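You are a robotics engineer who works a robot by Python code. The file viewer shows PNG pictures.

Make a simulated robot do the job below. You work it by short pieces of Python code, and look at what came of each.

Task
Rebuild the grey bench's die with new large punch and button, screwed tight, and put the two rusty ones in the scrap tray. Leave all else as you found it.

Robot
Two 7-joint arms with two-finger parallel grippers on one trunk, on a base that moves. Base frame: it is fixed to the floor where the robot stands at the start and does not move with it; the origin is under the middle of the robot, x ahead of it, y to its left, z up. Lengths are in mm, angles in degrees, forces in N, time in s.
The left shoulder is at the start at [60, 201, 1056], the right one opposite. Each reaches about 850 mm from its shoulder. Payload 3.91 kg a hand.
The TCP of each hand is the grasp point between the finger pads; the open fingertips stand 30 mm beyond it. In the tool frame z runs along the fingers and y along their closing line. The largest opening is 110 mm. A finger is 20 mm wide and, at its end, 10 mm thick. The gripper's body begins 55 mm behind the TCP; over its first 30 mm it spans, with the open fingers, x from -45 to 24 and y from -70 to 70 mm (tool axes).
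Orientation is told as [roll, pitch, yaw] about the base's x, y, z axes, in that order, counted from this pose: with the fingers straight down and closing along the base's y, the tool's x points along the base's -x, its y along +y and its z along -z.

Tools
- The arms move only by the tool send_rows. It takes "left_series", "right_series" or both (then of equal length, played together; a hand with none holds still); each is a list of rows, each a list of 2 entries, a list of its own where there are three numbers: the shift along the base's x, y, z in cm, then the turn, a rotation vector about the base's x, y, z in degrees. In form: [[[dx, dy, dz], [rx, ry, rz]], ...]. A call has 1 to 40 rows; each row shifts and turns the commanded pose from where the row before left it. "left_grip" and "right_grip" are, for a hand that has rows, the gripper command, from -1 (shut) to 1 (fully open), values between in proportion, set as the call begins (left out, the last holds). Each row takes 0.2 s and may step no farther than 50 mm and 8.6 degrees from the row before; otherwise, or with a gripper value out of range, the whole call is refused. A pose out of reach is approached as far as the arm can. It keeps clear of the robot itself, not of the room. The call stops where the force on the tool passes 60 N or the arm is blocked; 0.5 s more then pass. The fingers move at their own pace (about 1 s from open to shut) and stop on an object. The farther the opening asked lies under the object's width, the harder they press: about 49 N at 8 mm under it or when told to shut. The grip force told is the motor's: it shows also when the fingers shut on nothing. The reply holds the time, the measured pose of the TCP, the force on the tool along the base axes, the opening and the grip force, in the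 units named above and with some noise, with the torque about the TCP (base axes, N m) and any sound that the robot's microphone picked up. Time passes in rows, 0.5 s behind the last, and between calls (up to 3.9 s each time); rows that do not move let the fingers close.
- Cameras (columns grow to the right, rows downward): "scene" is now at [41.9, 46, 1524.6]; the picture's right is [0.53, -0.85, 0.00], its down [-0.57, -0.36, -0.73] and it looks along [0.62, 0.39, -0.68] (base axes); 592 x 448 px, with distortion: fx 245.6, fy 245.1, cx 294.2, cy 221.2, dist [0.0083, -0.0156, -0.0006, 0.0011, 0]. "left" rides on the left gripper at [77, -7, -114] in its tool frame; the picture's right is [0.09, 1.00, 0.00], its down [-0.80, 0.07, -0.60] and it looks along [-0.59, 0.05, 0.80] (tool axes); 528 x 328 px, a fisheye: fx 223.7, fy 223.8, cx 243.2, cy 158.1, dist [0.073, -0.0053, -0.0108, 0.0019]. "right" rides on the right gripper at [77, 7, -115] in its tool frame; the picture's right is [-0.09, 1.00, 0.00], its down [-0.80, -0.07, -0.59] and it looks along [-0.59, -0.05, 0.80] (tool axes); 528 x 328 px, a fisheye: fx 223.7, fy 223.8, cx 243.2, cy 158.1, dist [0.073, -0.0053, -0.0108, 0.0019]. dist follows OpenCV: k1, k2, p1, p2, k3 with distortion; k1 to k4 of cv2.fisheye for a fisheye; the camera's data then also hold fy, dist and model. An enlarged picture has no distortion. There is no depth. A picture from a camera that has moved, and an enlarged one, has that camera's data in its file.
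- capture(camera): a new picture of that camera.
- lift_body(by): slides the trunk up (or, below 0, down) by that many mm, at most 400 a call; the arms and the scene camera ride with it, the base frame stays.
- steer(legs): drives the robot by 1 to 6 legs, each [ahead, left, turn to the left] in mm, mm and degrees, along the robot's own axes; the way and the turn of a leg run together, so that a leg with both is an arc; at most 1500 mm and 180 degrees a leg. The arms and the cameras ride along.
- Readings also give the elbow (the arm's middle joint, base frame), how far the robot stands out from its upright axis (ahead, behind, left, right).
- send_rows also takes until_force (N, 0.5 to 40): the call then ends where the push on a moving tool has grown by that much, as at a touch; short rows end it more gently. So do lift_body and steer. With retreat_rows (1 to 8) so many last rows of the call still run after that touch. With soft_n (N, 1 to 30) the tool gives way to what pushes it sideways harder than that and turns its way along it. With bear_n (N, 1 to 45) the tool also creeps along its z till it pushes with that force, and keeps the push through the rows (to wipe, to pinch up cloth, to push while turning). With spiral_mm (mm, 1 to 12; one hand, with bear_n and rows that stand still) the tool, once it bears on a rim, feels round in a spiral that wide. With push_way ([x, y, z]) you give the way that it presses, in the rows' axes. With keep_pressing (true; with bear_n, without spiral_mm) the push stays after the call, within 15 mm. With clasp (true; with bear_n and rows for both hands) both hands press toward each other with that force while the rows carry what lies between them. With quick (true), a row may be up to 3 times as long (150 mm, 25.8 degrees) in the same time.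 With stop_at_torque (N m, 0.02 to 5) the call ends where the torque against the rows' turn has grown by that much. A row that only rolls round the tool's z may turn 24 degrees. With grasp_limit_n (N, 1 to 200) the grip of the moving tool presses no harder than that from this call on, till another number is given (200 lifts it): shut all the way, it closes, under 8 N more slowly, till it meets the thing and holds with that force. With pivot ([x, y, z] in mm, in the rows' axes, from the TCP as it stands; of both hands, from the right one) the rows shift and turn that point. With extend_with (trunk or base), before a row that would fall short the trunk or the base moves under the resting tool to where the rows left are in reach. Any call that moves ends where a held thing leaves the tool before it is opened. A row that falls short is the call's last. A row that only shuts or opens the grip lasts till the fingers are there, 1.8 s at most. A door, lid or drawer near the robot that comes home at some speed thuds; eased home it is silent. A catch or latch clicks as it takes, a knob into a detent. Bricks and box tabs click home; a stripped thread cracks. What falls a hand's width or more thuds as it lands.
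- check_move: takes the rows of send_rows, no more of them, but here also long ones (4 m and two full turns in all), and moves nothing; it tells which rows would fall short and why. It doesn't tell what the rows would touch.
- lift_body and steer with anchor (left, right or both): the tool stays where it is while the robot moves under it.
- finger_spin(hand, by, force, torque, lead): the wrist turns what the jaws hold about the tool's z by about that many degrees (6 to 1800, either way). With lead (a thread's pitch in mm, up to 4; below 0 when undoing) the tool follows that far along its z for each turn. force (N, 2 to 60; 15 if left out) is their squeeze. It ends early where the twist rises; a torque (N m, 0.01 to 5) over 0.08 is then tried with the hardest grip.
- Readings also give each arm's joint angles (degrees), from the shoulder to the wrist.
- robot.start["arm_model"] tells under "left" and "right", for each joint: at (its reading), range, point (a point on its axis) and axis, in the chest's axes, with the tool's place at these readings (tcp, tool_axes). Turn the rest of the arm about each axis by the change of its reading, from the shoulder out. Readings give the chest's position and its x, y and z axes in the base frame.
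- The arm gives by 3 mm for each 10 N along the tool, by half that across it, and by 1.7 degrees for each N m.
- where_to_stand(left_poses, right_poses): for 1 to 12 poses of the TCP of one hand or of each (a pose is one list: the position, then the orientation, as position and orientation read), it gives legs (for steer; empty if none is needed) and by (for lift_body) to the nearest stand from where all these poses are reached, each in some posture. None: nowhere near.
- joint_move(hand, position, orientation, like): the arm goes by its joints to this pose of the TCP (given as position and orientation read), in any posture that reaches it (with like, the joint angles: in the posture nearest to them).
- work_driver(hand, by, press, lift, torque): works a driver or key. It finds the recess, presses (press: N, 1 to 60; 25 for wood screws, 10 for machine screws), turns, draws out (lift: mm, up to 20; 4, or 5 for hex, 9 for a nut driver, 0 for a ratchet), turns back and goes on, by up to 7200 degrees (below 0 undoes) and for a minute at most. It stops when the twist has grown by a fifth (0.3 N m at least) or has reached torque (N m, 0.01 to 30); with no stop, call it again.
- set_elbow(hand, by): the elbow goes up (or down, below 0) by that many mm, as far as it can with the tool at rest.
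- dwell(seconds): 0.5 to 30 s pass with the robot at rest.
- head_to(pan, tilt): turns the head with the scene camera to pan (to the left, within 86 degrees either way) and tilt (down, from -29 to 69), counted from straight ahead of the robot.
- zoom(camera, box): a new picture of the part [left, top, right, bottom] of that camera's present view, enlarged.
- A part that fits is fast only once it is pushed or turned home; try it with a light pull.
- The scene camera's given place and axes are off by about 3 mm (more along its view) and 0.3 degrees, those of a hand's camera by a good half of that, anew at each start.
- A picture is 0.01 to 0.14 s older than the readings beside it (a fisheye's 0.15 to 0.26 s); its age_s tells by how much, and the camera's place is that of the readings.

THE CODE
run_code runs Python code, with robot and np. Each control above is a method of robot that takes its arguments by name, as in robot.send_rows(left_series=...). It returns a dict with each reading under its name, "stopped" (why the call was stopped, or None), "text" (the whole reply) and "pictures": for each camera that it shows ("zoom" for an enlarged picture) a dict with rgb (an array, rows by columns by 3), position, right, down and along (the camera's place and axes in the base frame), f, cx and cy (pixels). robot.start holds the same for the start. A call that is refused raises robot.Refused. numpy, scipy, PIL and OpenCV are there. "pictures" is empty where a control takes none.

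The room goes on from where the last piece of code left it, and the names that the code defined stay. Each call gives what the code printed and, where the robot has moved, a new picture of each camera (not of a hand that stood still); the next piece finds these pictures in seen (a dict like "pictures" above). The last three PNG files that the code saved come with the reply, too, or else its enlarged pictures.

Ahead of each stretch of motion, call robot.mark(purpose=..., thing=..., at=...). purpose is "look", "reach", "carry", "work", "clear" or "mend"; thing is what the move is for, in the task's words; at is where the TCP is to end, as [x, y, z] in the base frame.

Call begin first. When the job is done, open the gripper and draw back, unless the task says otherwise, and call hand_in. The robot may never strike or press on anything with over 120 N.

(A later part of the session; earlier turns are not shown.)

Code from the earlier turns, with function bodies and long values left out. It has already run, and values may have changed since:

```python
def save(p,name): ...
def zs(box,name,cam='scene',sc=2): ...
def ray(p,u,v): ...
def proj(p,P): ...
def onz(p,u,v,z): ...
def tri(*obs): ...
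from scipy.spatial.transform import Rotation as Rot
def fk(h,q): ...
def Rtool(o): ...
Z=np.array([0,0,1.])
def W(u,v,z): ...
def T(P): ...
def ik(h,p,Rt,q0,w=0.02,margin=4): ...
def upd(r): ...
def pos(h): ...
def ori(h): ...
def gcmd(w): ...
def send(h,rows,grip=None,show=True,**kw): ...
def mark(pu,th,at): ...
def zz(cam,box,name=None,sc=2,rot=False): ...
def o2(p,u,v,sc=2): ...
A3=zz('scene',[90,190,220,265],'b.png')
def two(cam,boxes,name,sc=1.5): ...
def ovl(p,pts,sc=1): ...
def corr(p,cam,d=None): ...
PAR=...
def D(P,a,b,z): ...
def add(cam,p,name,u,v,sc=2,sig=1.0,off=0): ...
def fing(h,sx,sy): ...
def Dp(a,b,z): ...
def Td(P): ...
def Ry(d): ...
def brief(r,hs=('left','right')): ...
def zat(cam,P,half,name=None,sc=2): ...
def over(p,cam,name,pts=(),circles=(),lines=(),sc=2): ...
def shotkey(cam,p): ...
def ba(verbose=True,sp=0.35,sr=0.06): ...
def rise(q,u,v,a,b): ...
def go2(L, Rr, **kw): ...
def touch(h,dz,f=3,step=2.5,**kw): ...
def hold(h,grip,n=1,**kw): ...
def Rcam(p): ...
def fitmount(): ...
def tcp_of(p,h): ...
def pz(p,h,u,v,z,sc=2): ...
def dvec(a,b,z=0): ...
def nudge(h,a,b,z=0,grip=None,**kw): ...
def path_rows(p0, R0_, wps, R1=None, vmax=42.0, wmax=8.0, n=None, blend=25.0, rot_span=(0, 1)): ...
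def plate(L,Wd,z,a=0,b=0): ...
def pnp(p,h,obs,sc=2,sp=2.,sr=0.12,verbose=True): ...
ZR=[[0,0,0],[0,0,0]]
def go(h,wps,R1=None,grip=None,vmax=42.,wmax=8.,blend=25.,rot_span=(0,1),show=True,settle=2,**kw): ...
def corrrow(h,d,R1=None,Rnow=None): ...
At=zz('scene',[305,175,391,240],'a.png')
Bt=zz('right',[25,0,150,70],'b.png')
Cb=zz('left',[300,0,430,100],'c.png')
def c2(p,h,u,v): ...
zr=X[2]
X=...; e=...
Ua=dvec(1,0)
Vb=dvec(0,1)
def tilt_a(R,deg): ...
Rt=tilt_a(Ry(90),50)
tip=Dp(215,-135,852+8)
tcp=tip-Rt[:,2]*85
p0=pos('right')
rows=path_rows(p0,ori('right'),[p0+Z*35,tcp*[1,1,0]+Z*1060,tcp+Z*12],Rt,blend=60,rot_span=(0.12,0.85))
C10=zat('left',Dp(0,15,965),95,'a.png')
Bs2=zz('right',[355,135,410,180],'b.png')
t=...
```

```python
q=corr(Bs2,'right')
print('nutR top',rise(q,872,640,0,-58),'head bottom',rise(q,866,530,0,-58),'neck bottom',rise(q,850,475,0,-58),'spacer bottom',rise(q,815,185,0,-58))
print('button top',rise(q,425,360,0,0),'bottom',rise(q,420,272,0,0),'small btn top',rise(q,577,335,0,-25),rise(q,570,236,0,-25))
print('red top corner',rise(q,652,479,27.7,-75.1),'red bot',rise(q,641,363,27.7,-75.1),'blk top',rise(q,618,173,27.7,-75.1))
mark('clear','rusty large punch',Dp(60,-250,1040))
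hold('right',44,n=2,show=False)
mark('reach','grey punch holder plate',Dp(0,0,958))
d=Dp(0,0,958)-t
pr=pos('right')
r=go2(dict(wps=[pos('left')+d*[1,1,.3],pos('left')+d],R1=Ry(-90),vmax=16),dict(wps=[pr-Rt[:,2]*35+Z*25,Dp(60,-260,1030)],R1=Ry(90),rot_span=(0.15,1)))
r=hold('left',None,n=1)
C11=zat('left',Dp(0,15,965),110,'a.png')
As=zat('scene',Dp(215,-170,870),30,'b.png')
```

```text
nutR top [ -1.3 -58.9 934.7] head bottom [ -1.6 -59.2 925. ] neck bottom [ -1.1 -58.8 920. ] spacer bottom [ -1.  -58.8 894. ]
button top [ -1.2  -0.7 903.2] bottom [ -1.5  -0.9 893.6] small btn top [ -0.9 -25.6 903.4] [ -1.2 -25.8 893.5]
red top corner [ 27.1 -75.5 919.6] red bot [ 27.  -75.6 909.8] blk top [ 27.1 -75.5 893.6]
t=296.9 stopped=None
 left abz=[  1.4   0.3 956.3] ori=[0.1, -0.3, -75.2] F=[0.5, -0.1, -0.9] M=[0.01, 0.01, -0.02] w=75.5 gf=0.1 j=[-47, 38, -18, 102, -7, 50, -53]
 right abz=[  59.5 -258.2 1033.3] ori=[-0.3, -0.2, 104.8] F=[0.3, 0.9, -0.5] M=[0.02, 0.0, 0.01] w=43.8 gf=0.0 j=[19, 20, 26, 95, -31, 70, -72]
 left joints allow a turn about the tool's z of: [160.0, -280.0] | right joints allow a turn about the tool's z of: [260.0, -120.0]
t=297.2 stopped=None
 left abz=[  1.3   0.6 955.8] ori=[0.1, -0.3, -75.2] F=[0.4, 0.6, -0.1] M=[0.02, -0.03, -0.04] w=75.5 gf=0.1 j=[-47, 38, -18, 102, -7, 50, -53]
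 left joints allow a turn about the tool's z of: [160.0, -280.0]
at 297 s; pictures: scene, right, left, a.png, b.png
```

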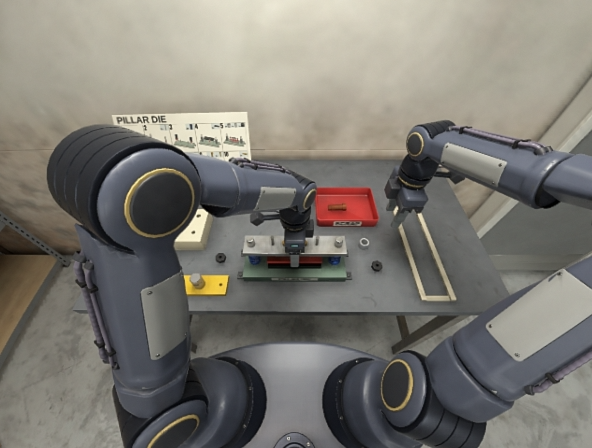

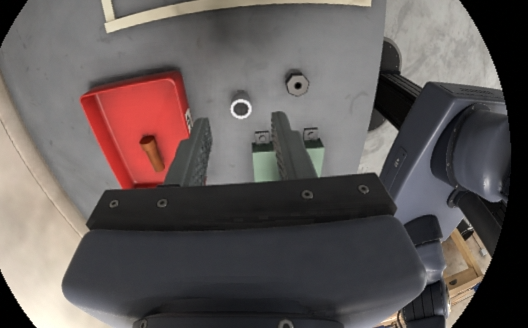

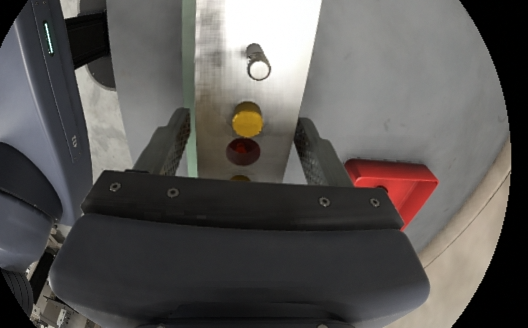

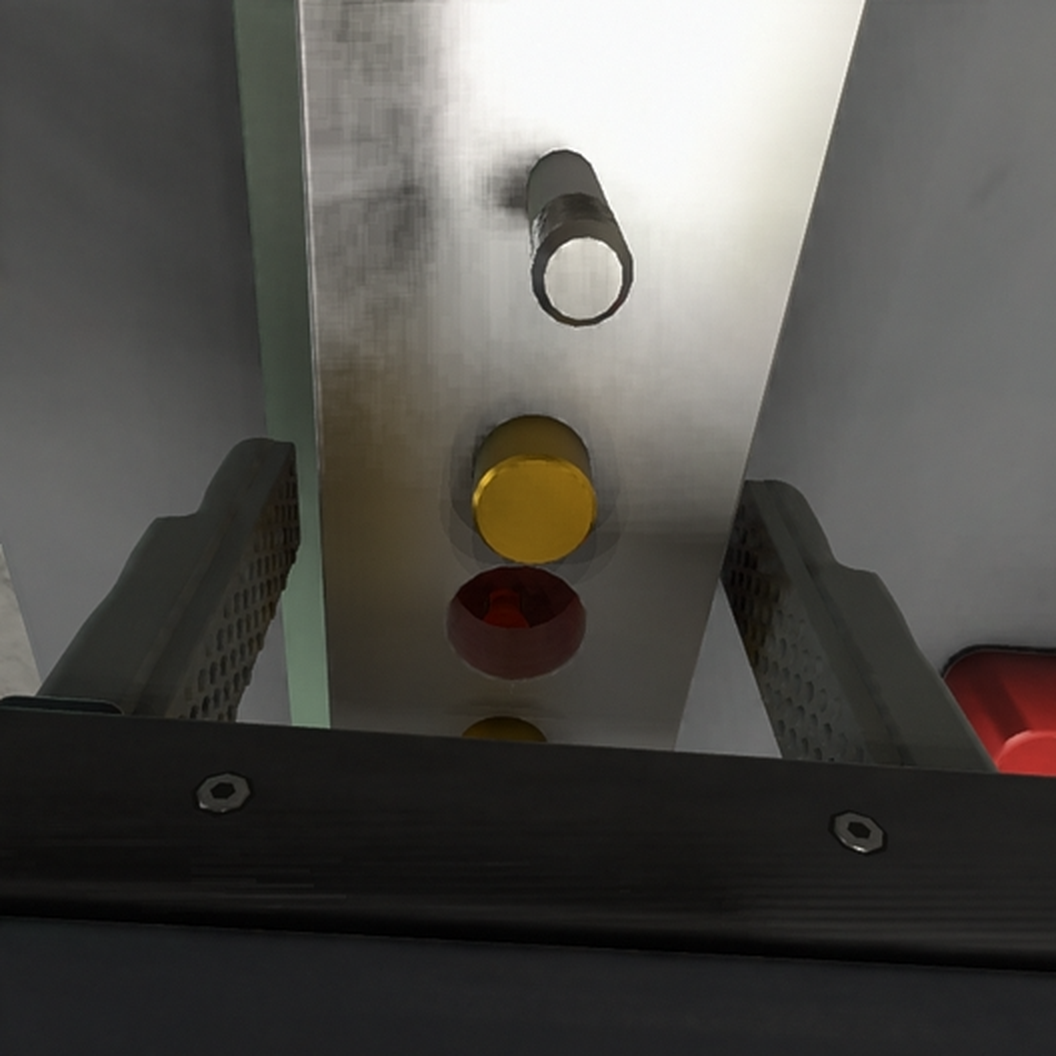

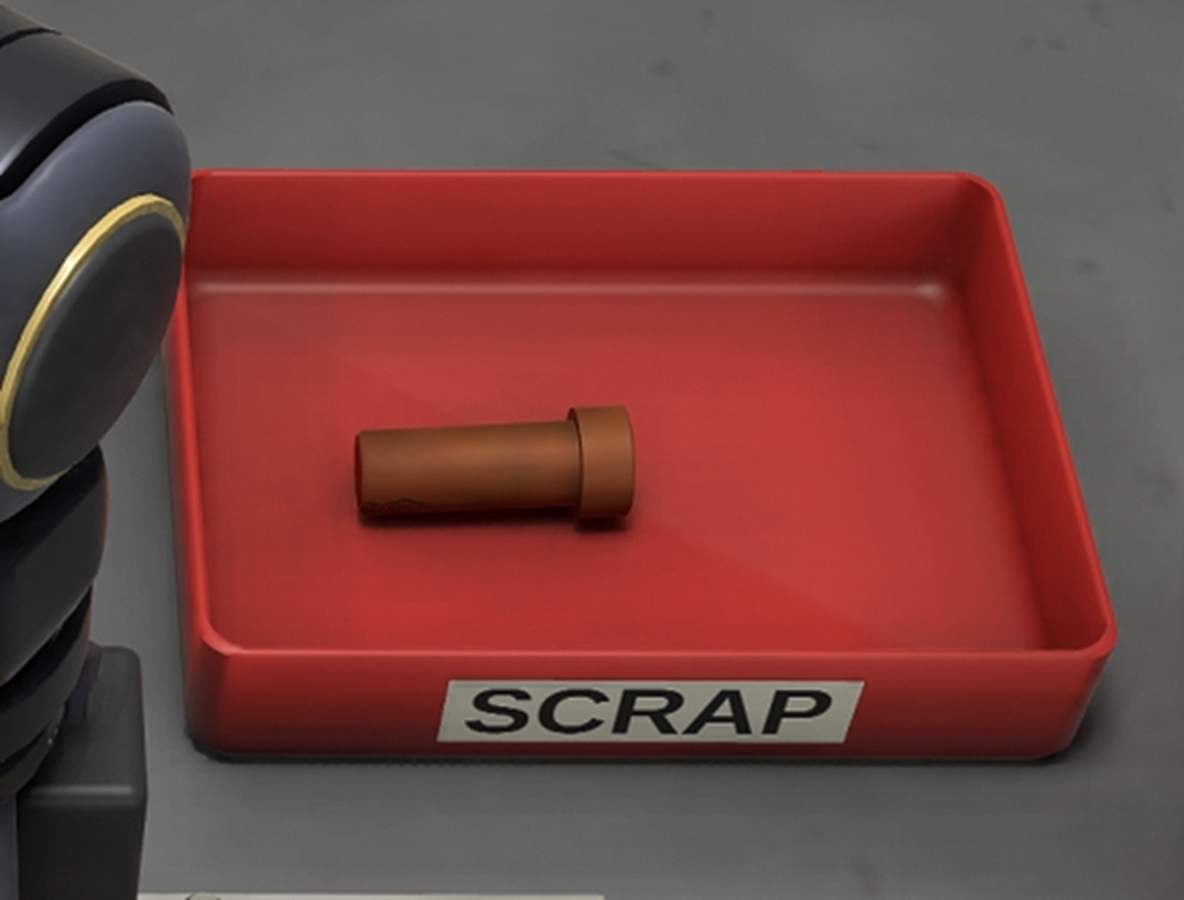

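```python
t,Rt_,q=pnp(C11,'left',[('studL',583,280),(Dp(0,0,960.4),516,622),(Dp(0,25.2,972.9),534,511)])
d=(Dp(0,0,0)-t)*[1,1,0]+Z*1.5
send('left',[corrrow('left',d,Ry(-90)),ZR,ZR,ZR],grip=0)
HREF=zat('left',Dp(0,15,965),110); Hseat=(pos('left').copy(),ori('left').copy()); print(Td(tcp_of(HREF,'left')))
mark('carry','grey punch holder plate',Dp(0,350,1045))
r=go('left',[pos('left')+Z*46],None,vmax=6,until_force=32)
As=zat('scene',Dp(0,0,960),45,'a.png')
H2=zat('left',Dp(0,15,1011),110,'b.png')
```

```text
pnp tcp [0.31, 1.16, 957.64] ori [0.18, -0.25, -74.91] cam-derived [  0.4   1.5 956.2] read [  1.3   0.6 955.8] res 0.3
t=298.4 stopped=None
 left abz=[  1.3  -2.8 957.6] ori=[0.0, 0.4, -74.7] F=[0.3, -1.3, 0.2] M=[-0.05, -0.08, 0.0] w=56.0 gf=48.8 j=[-47, 38, -18, 102, -7, 51, -52]
 left joints allow a turn about the tool's z of: [160.0, -280.0]
[  0.7  -1.6 959.1]
t=301.3 stopped=None
 left abz=[  -1.6   -0.8 1005.2] ori=[-0.1, 0.3, -74.7] F=[-0.2, -0.1, -16.6] M=[-0.05, -0.02, -0.01] w=56.0 gf=48.7 j=[-49, 34, -17, 99, -8, 59, -51]
 left joints allow a turn about the tool's z of: [160.0, -280.0]
at 301 s; pictures: scene, left, a.png, b.png
```

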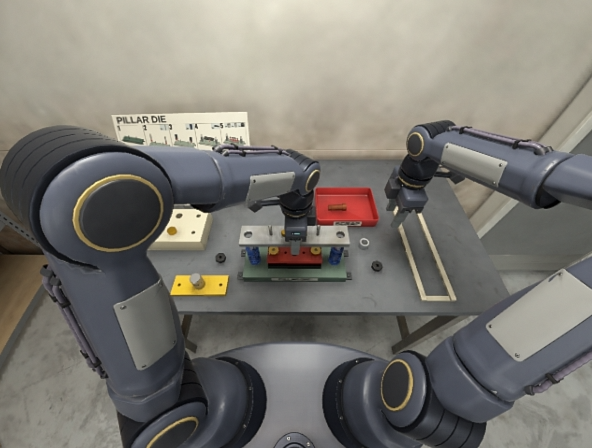

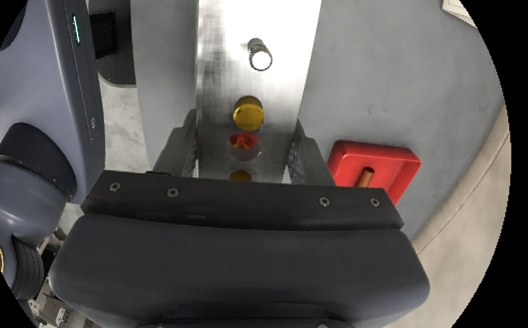

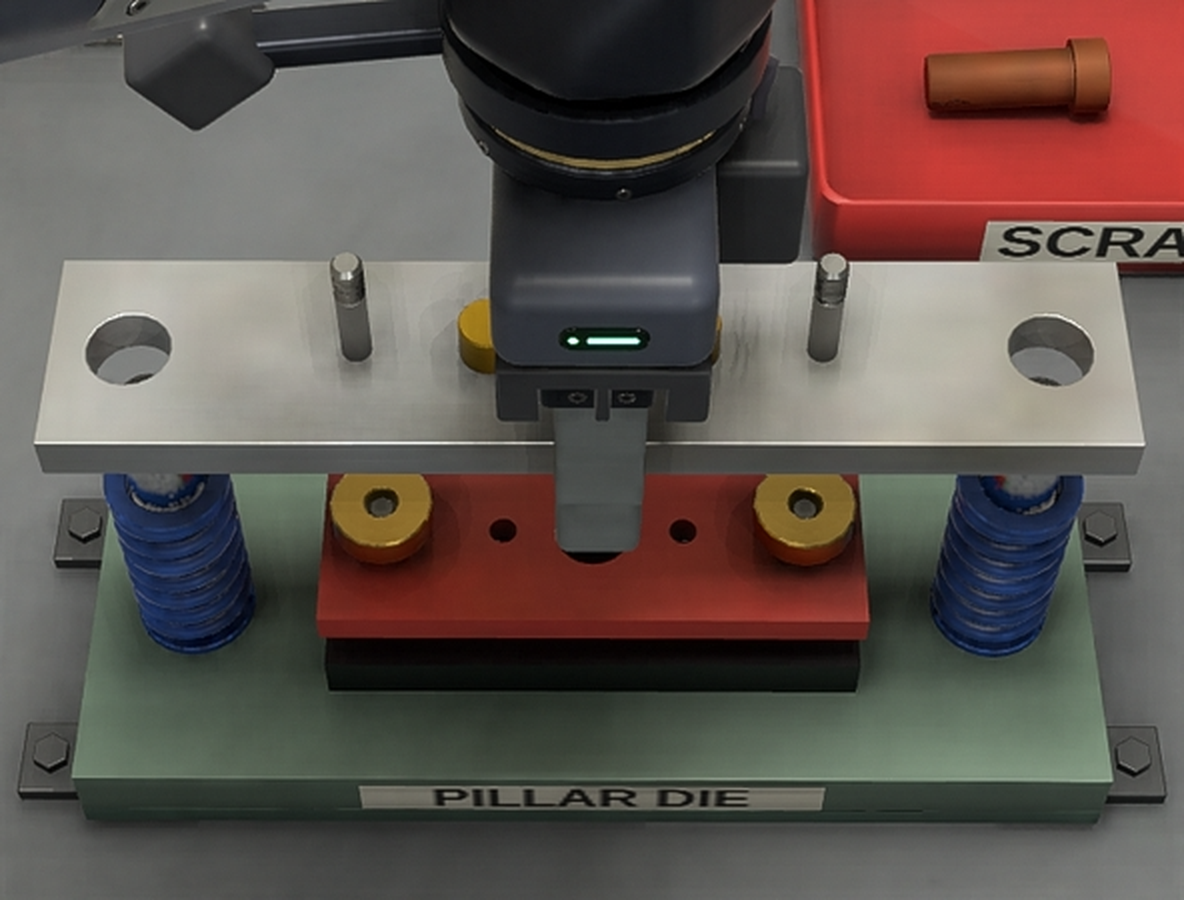

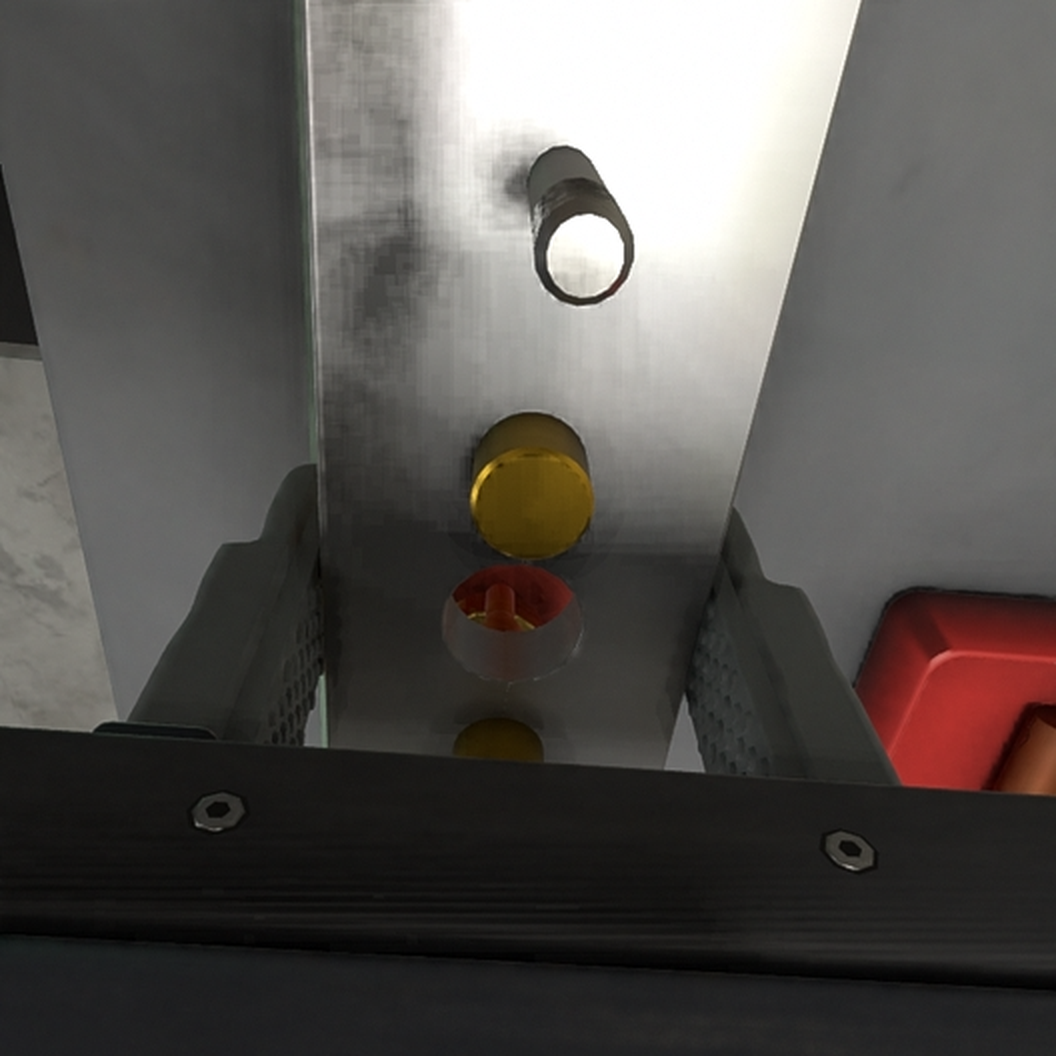

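```python
HS1=As; H1=(pos('left').copy(),ori('left').copy())
mark('carry','grey punch holder plate',Dp(-5,355,1060))
pl=pos('left')
r=go2(dict(wps=[pl+Z*62,Dp(-5,355,1066)],R1=None,vmax=32,blend=28),dict(wps=[Dp(0,-80,1045),Dp(0,-58,1000)],R1=Ry(0),grip=44,delay=7,rot_span=(0,.85)))
r=hold('right',None,n=1,show=False)
B11=zat('right',Dp(0,-30,925),90,'a.png')
As=zat('scene',Dp(0,0,930),45,'b.png')
```

```text
t=307.2 stopped=None
 left abz=[  -4.   352.9 1066.4] ori=[-0.1, 0.3, -74.7] F=[0.0, 0.2, -16.1] M=[-0.04, -0.01, -0.02] w=56.0 gf=49.0 j=[-19, 7, -33, 98, -16, 70, -99]
 right abz=[  0.  -60.3 998. ] ori=[0.2, 0.2, 15.3] F=[0.2, -1.0, 0.6] M=[0.01, 0.02, 0.03] w=43.8 gf=0.0 j=[-13, 27, 18, 105, -29, 61, 48]
 left joints allow a turn about the tool's z of: [70.0, -340.0] | right joints allow a turn about the tool's z of: [200.0, -250.0]
at 308 s; pictures: scene, right, left, a.png, b.png
```

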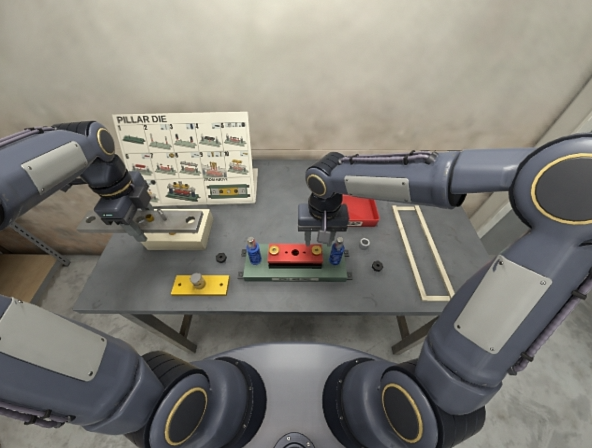

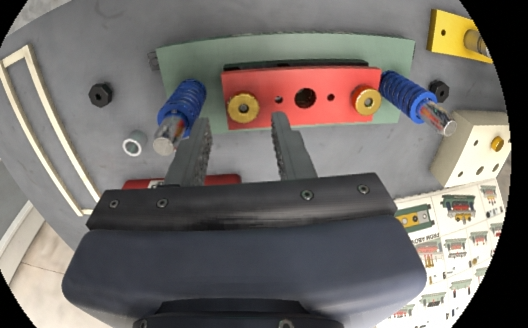

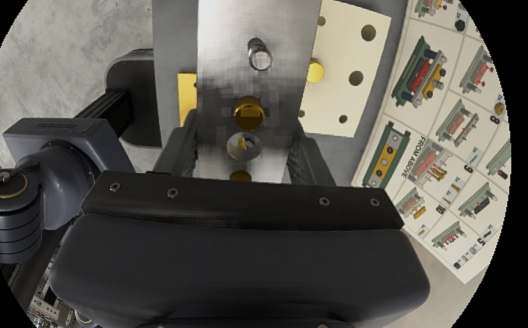

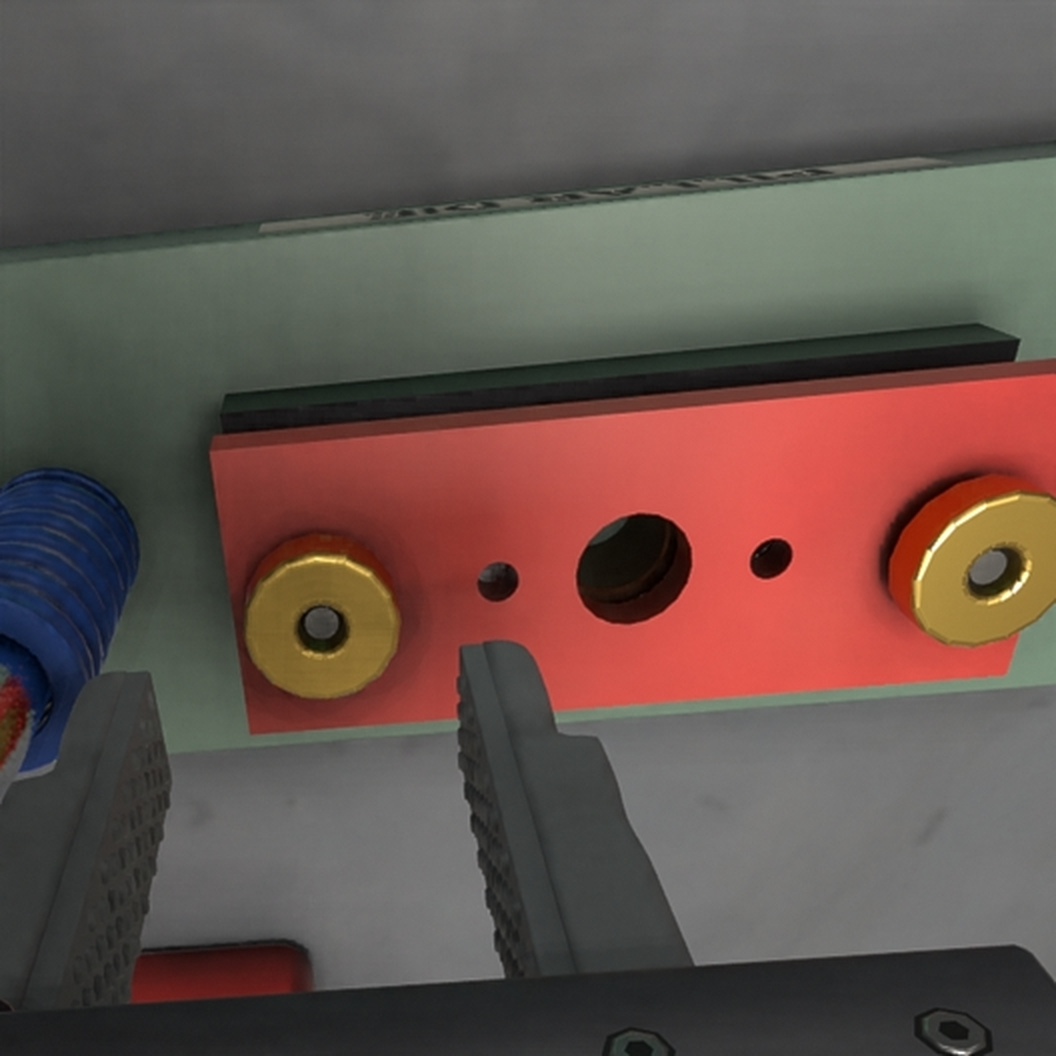

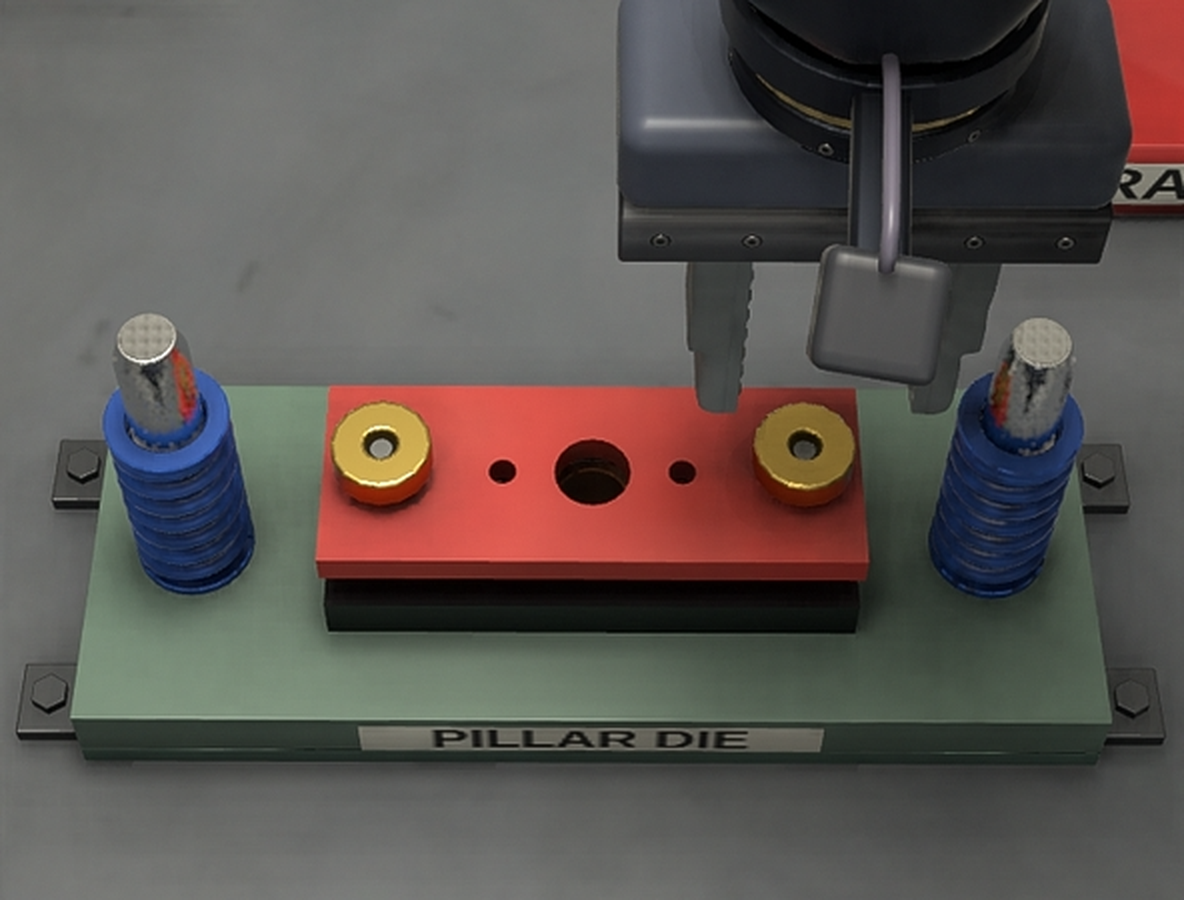

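```python
RS0=As
zn=PAR['z4']+15.0
t,Rt_,q=pnp(B11,'right',[('red_top_FR',209,451),('red_top_BR',250,735),('red_top_BL',1008,675),('blk_bot_FR',226,395),('blk_bot_FL',980,323),('blk_top_FL',1021,340),(Dp(0,0,PAR['z4']),634,568)])
def qz(q,u,v,z,sc=2): return onz(q,(u+.5)/sc-.5,(v+.5)/sc-.5,z)
print('nutR',Td(qz(q,323,629,zn)),'nutL',Td(qz(q,997,573,zn)),'edge',Td(qz(q,245,629,zn)),'holes',Td(qz(q,497,582,PAR['z4'])),Td(qz(q,771,559,PAR['z4'])),Td(qz(q,477,582,PAR['z4'])),Td(qz(q,576,572,PAR['z4'])))
mark('reach','right brass nut',Dp(0,-58.1,952.5))
d=Dp(0,-58.1,952.5)-t
go('right',[pos('right')+d*[1,1,.3],pos('right')+d],Ry(0),vmax=16)
B12=zat('right',Dp(0,-40,925),70,'a.png')
```

```text
pnp tcp [-0.85, -59.87, 996.7] ori [0.15, 0.18, 15.21] cam-derived [ -1.5 -60.7 997.2] read [  0.1 -60.2 998. ] res 1.4
nutR [ -0.  -57.8 932.9] nutL [ -0.   58.  932.9] edge [ -1.2 -71.5 932.9] holes [  0.1 -25.2 917.9] [  0.2  25.  917.9] [ -0.2 -28.9 917.9] [ -0.5 -10.6 917.9]
t=309.3 stopped=None
 right abz=[  1.7 -57.2 952.7] ori=[0.2, 0.2, 15.3] F=[-1.6, -0.1, 0.1] M=[-0.01, -0.01, 0.02] w=43.8 gf=0.0 j=[-13, 32, 15, 108, -32, 54, 50]
 right joints allow a turn about the tool's z of: [200.0, -250.0]
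at 309 s; pictures: scene, right, a.png
```

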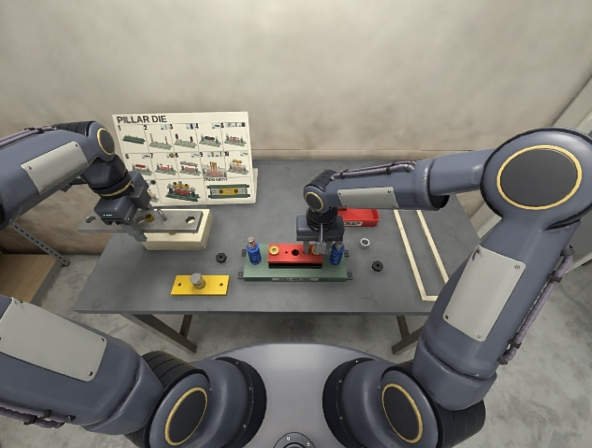

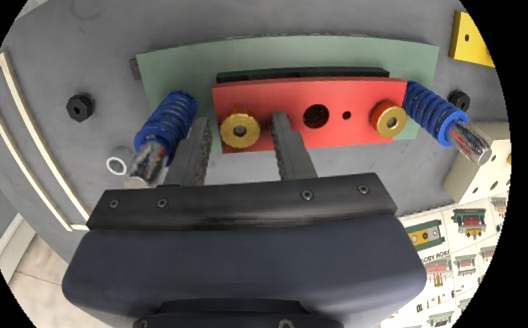

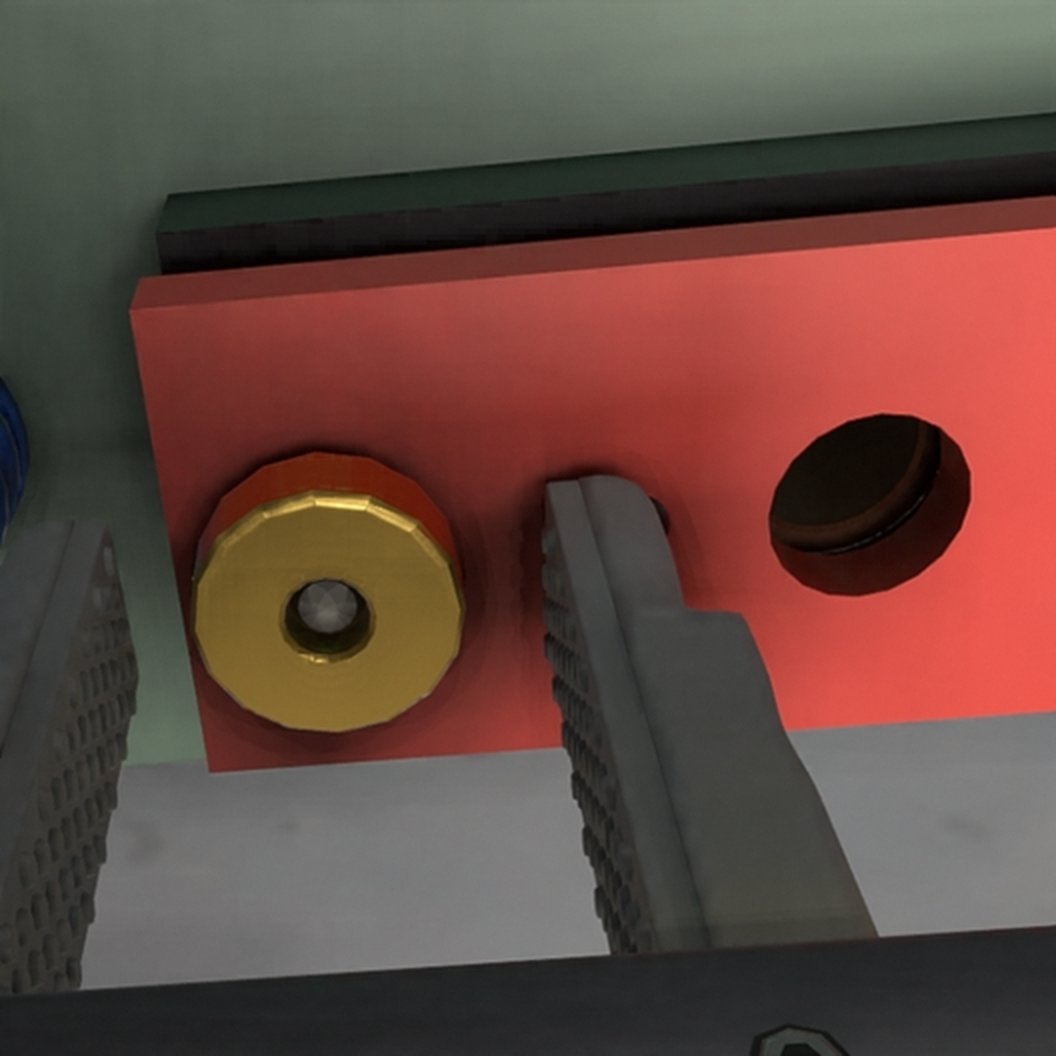

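```python
t,Rt_,q=pnp(B12,'right',[('red_top_FR',130,311),('red_top_BR',209,772),('blk_bot_FR',168,195),('blk_top_FR',157,233),(Dp(0,0,PAR['z4']),870,506),(Dp(0,-58.1,zn),328,621)])
d=(Dp(0,-58.1,0)-t)*[1,1,0]
mark('work','right brass nut',Dp(0,-58.1,958))
if np.linalg.norm(d)>0.9: send('right',[corrrow('right',d)])
def unscrew(h):
    for i in range(4):
        r=upd(robot.finger_spin(hand=h,by=-1800,force=30 if i==0 else 20,lead=-1.25,**({'torque':1.5} if i==0 else {}))); brief(r,(h,))
        if r['stopped']: break
    return r
r=unscrew('right')
N1=zat('right',pos('right')-Z*20,60,'a.png')
Hc=zat('left',pos('left')+dvec(0,15,5),110,'b.png')
```

```text
pnp tcp [1.71, -57.69, 952.71] ori [0.23, 0.17, 15.2] cam-derived [  2.6 -58.1 952.5] read [  1.7 -57.2 952.7] res 1.0
t=309.8 stopped=None
 right abz=[ -0.5 -57.9 953.2] ori=[0.2, 0.2, 15.3] F=[0.3, 0.0, 0.5] M=[0.02, -0.01, 0.02] w=43.8 gf=0.1 j=[-14, 32, 15, 108, -32, 54, 50]
 right joints allow a turn about the tool's z of: [200.0, -250.0]
t=372.3 stopped=None
 right abz=[  0.3 -58.5 955.4] ori=[0.1, 0.0, -114.7] F=[-0.8, 0.0, 0.7] M=[0.01, 0.03, 0.0] w=42.1 gf=0.1 j=[7, 39, 45, 108, -49, 65, -165]
 fingers rolled: -950.0 | strokes: 6
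t=414.2 stopped=it has come off its thread and is still held
 right abz=[  1.4 -58.2 961.3] ori=[0.0, 0.0, -114.8] F=[-0.7, 0.5, -0.3] M=[-0.02, 0.02, 0.0] w=27.0 gf=17.5 j=[5, 37, 42, 108, -46, 64, -167]
 fingers rolled: -540.0 | strokes: 4 | stopped: it has come off its thread and is still held
at 414 s; pictures: scene, right, a.png, b.png
```

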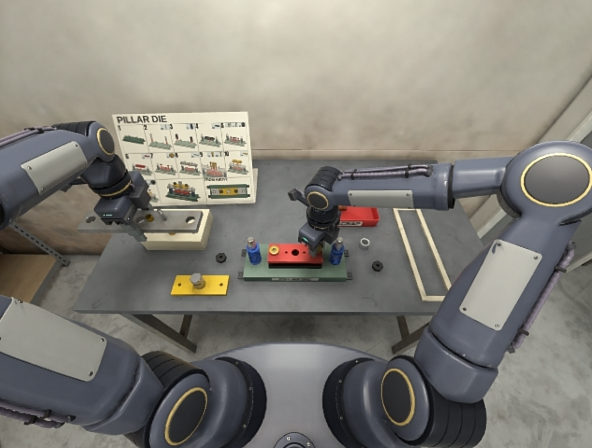

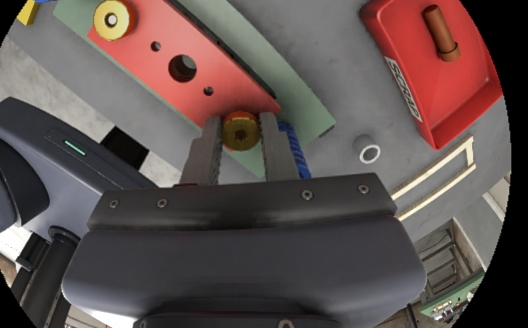

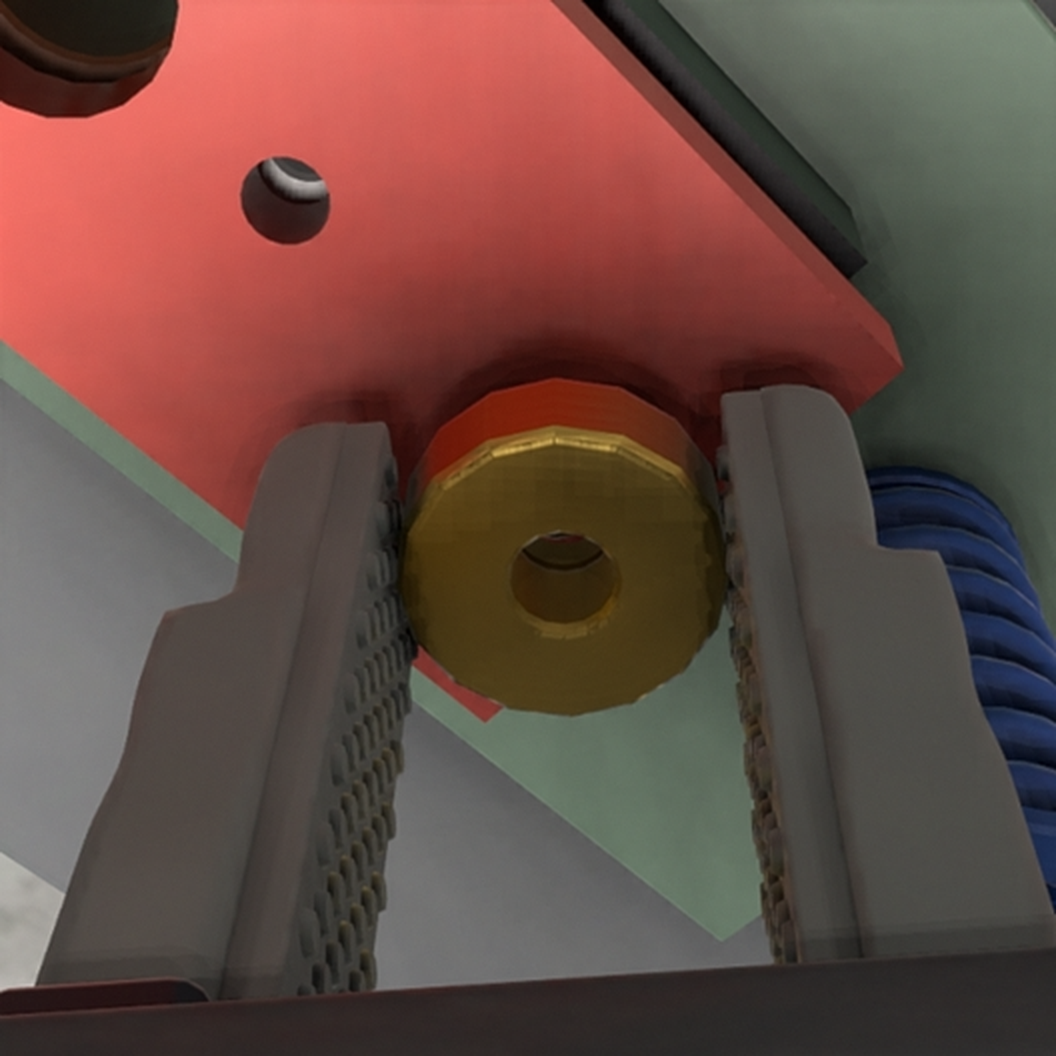

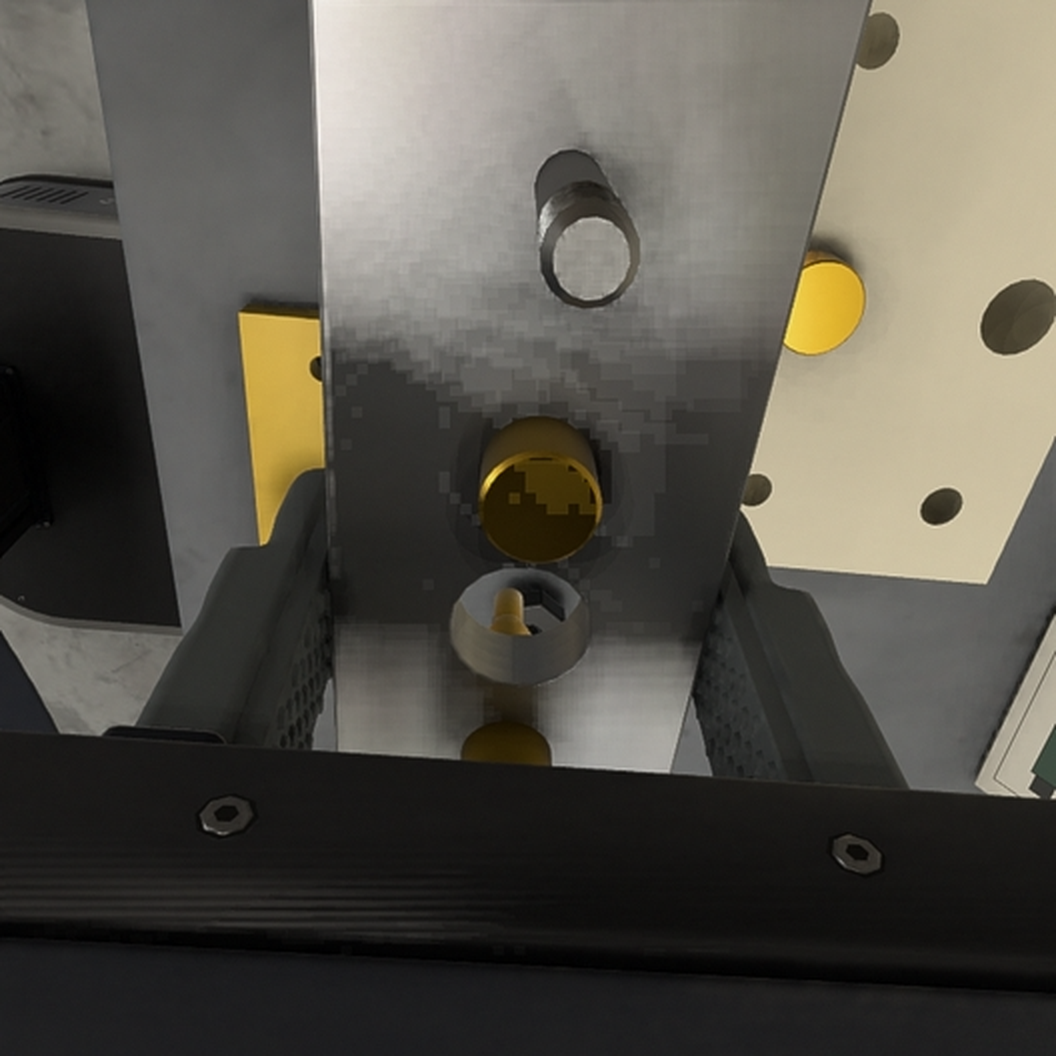

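```python
PNR=Dp(98,-28,0); PNL=Dp(98,38,0)
mark('carry','right brass nut',PNR+Z*884)
p0=pos('right')
go('right',[p0+Z*30,PNR+Z*985,PNR+Z*894],Ry(150),blend=22,rot_span=(0.12,0.9),settle=0,vmax=30)
r=touch('right',-16,f=3,step=2)
NRrest=(pos('right').copy(),ori('right').copy())
mark('clear','right brass nut',PNR+Z*960)
hold('right',44,show=False)
mark('reach','left brass nut',Dp(0,58.1,952.5))
p0=pos('right')
go('right',[p0+Z*110,Dp(0,58.1,1005),Dp(0,58.1,985)],Ry(45),blend=35,rot_span=(0.15,0.9))
B13=zat('right',Dp(0,40,925),90,'a.png')
```

```text
t=417.6 stopped=None
 right abz=[ 94.6 -27.3 892.2] ori=[0.2, 0.3, 165.2] F=[0.3, 0.6, -0.7] M=[0.06, -0.01, 0.03] w=26.9 gf=47.4 j=[-8, 52, 20, 88, -42, 57, -98]
 right joints allow a turn about the tool's z of: [340.0, -80.0]
t=419.7 stopped=stopped in row 8 (right hand): the force on the tool changed by as much as was asked; the commanded pose now lies on the row's line, as far along as the tool got
 right abz=[ 95.8 -27.9 882. ] ori=[0.1, 0.4, 165.2] F=[-0.2, -0.9, 0.2] M=[0.02, 0.01, 0.0] w=26.9 gf=46.7 j=[-8, 53, 19, 88, -43, 56, -98]
 right joints allow a turn about the tool's z of: [340.0, -80.0] | stopped in row 8 (right hand): the force on the tool changed by as much as was asked; the commanded pose now lies on the row's line, as far along as the tool got
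t=425.2 stopped=None
 right abz=[  0.9  59.  983.7] ori=[-0.4, -0.3, 59.9] F=[0.1, 0.4, 0.4] M=[-0.01, 0.01, 0.02] w=43.6 gf=0.1 j=[-38, 40, 3, 94, -20, 60, 8]
 right joints allow a turn about the tool's z of: [220.0, -210.0]
at 425 s; pictures: scene, right, a.png
```

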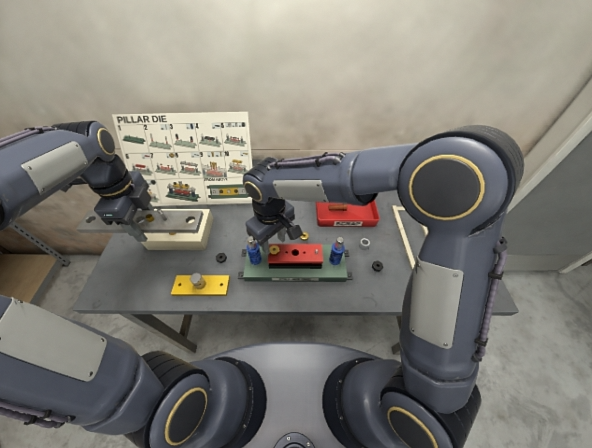

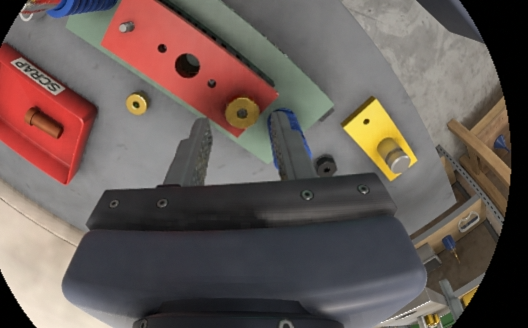

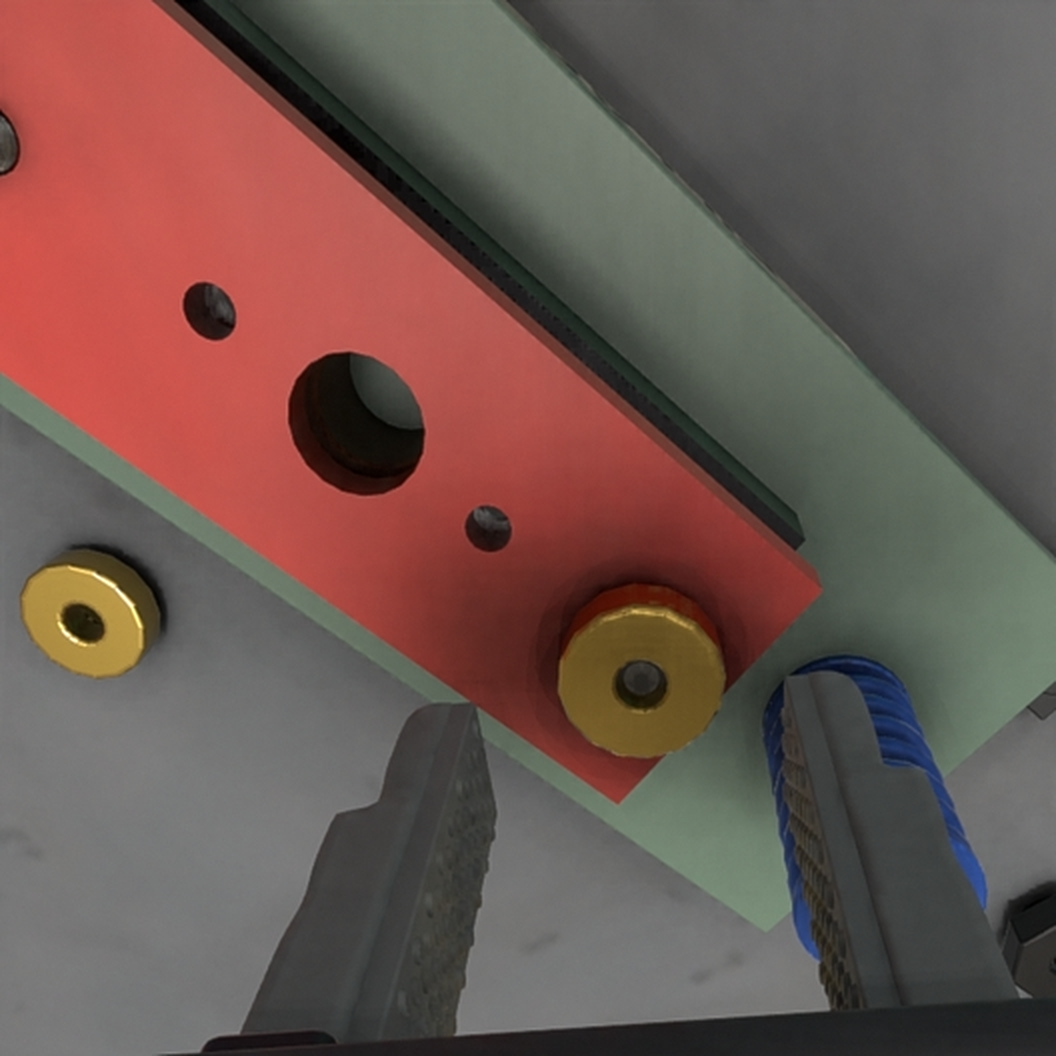

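```python
z4=PAR['z4']
t,Rt_,q=pnp(B13,'right',[('red_top_FL',822,592),('red_top_BL',619,804),('base_top_BL',766,932),(Dp(0,0,z4),357,423),(Dp(0,-25.1,z4),209,311),(Dp(0,25.1,z4),488,528),(Dp(0,58.1,zn),641,686)])
NRpos=qz(q,81,621,PAR['z0']+15); print('nut R on bench',Td(NRpos))
d=Dp(0,58.1,952.5)-t
go('right',[pos('right')+d*[1,1,.3],pos('right')+d],Ry(45),vmax=14)
B14=zat('right',Dp(0,45,925),70,'a.png')
```

```text
pnp tcp [0.09, 57.62, 984.44] ori [-0.44, -0.34, 59.84] cam-derived [ -0.6  57.5 985.5] read [  0.9  59.  983.7] res 1.4
nut R on bench [ 95.6 -29.4 863.6]
t=426.5 stopped=None
 right abz=[  0.9  57.2 952. ] ori=[-0.1, 0.0, 60.0] F=[0.3, 0.7, -0.4] M=[0.02, 0.01, 0.01] w=43.6 gf=0.1 j=[-37, 43, 2, 95, -21, 55, 9]
 right joints allow a turn about the tool's z of: [220.0, -210.0]
at 427 s; pictures: scene, right, a.png
```

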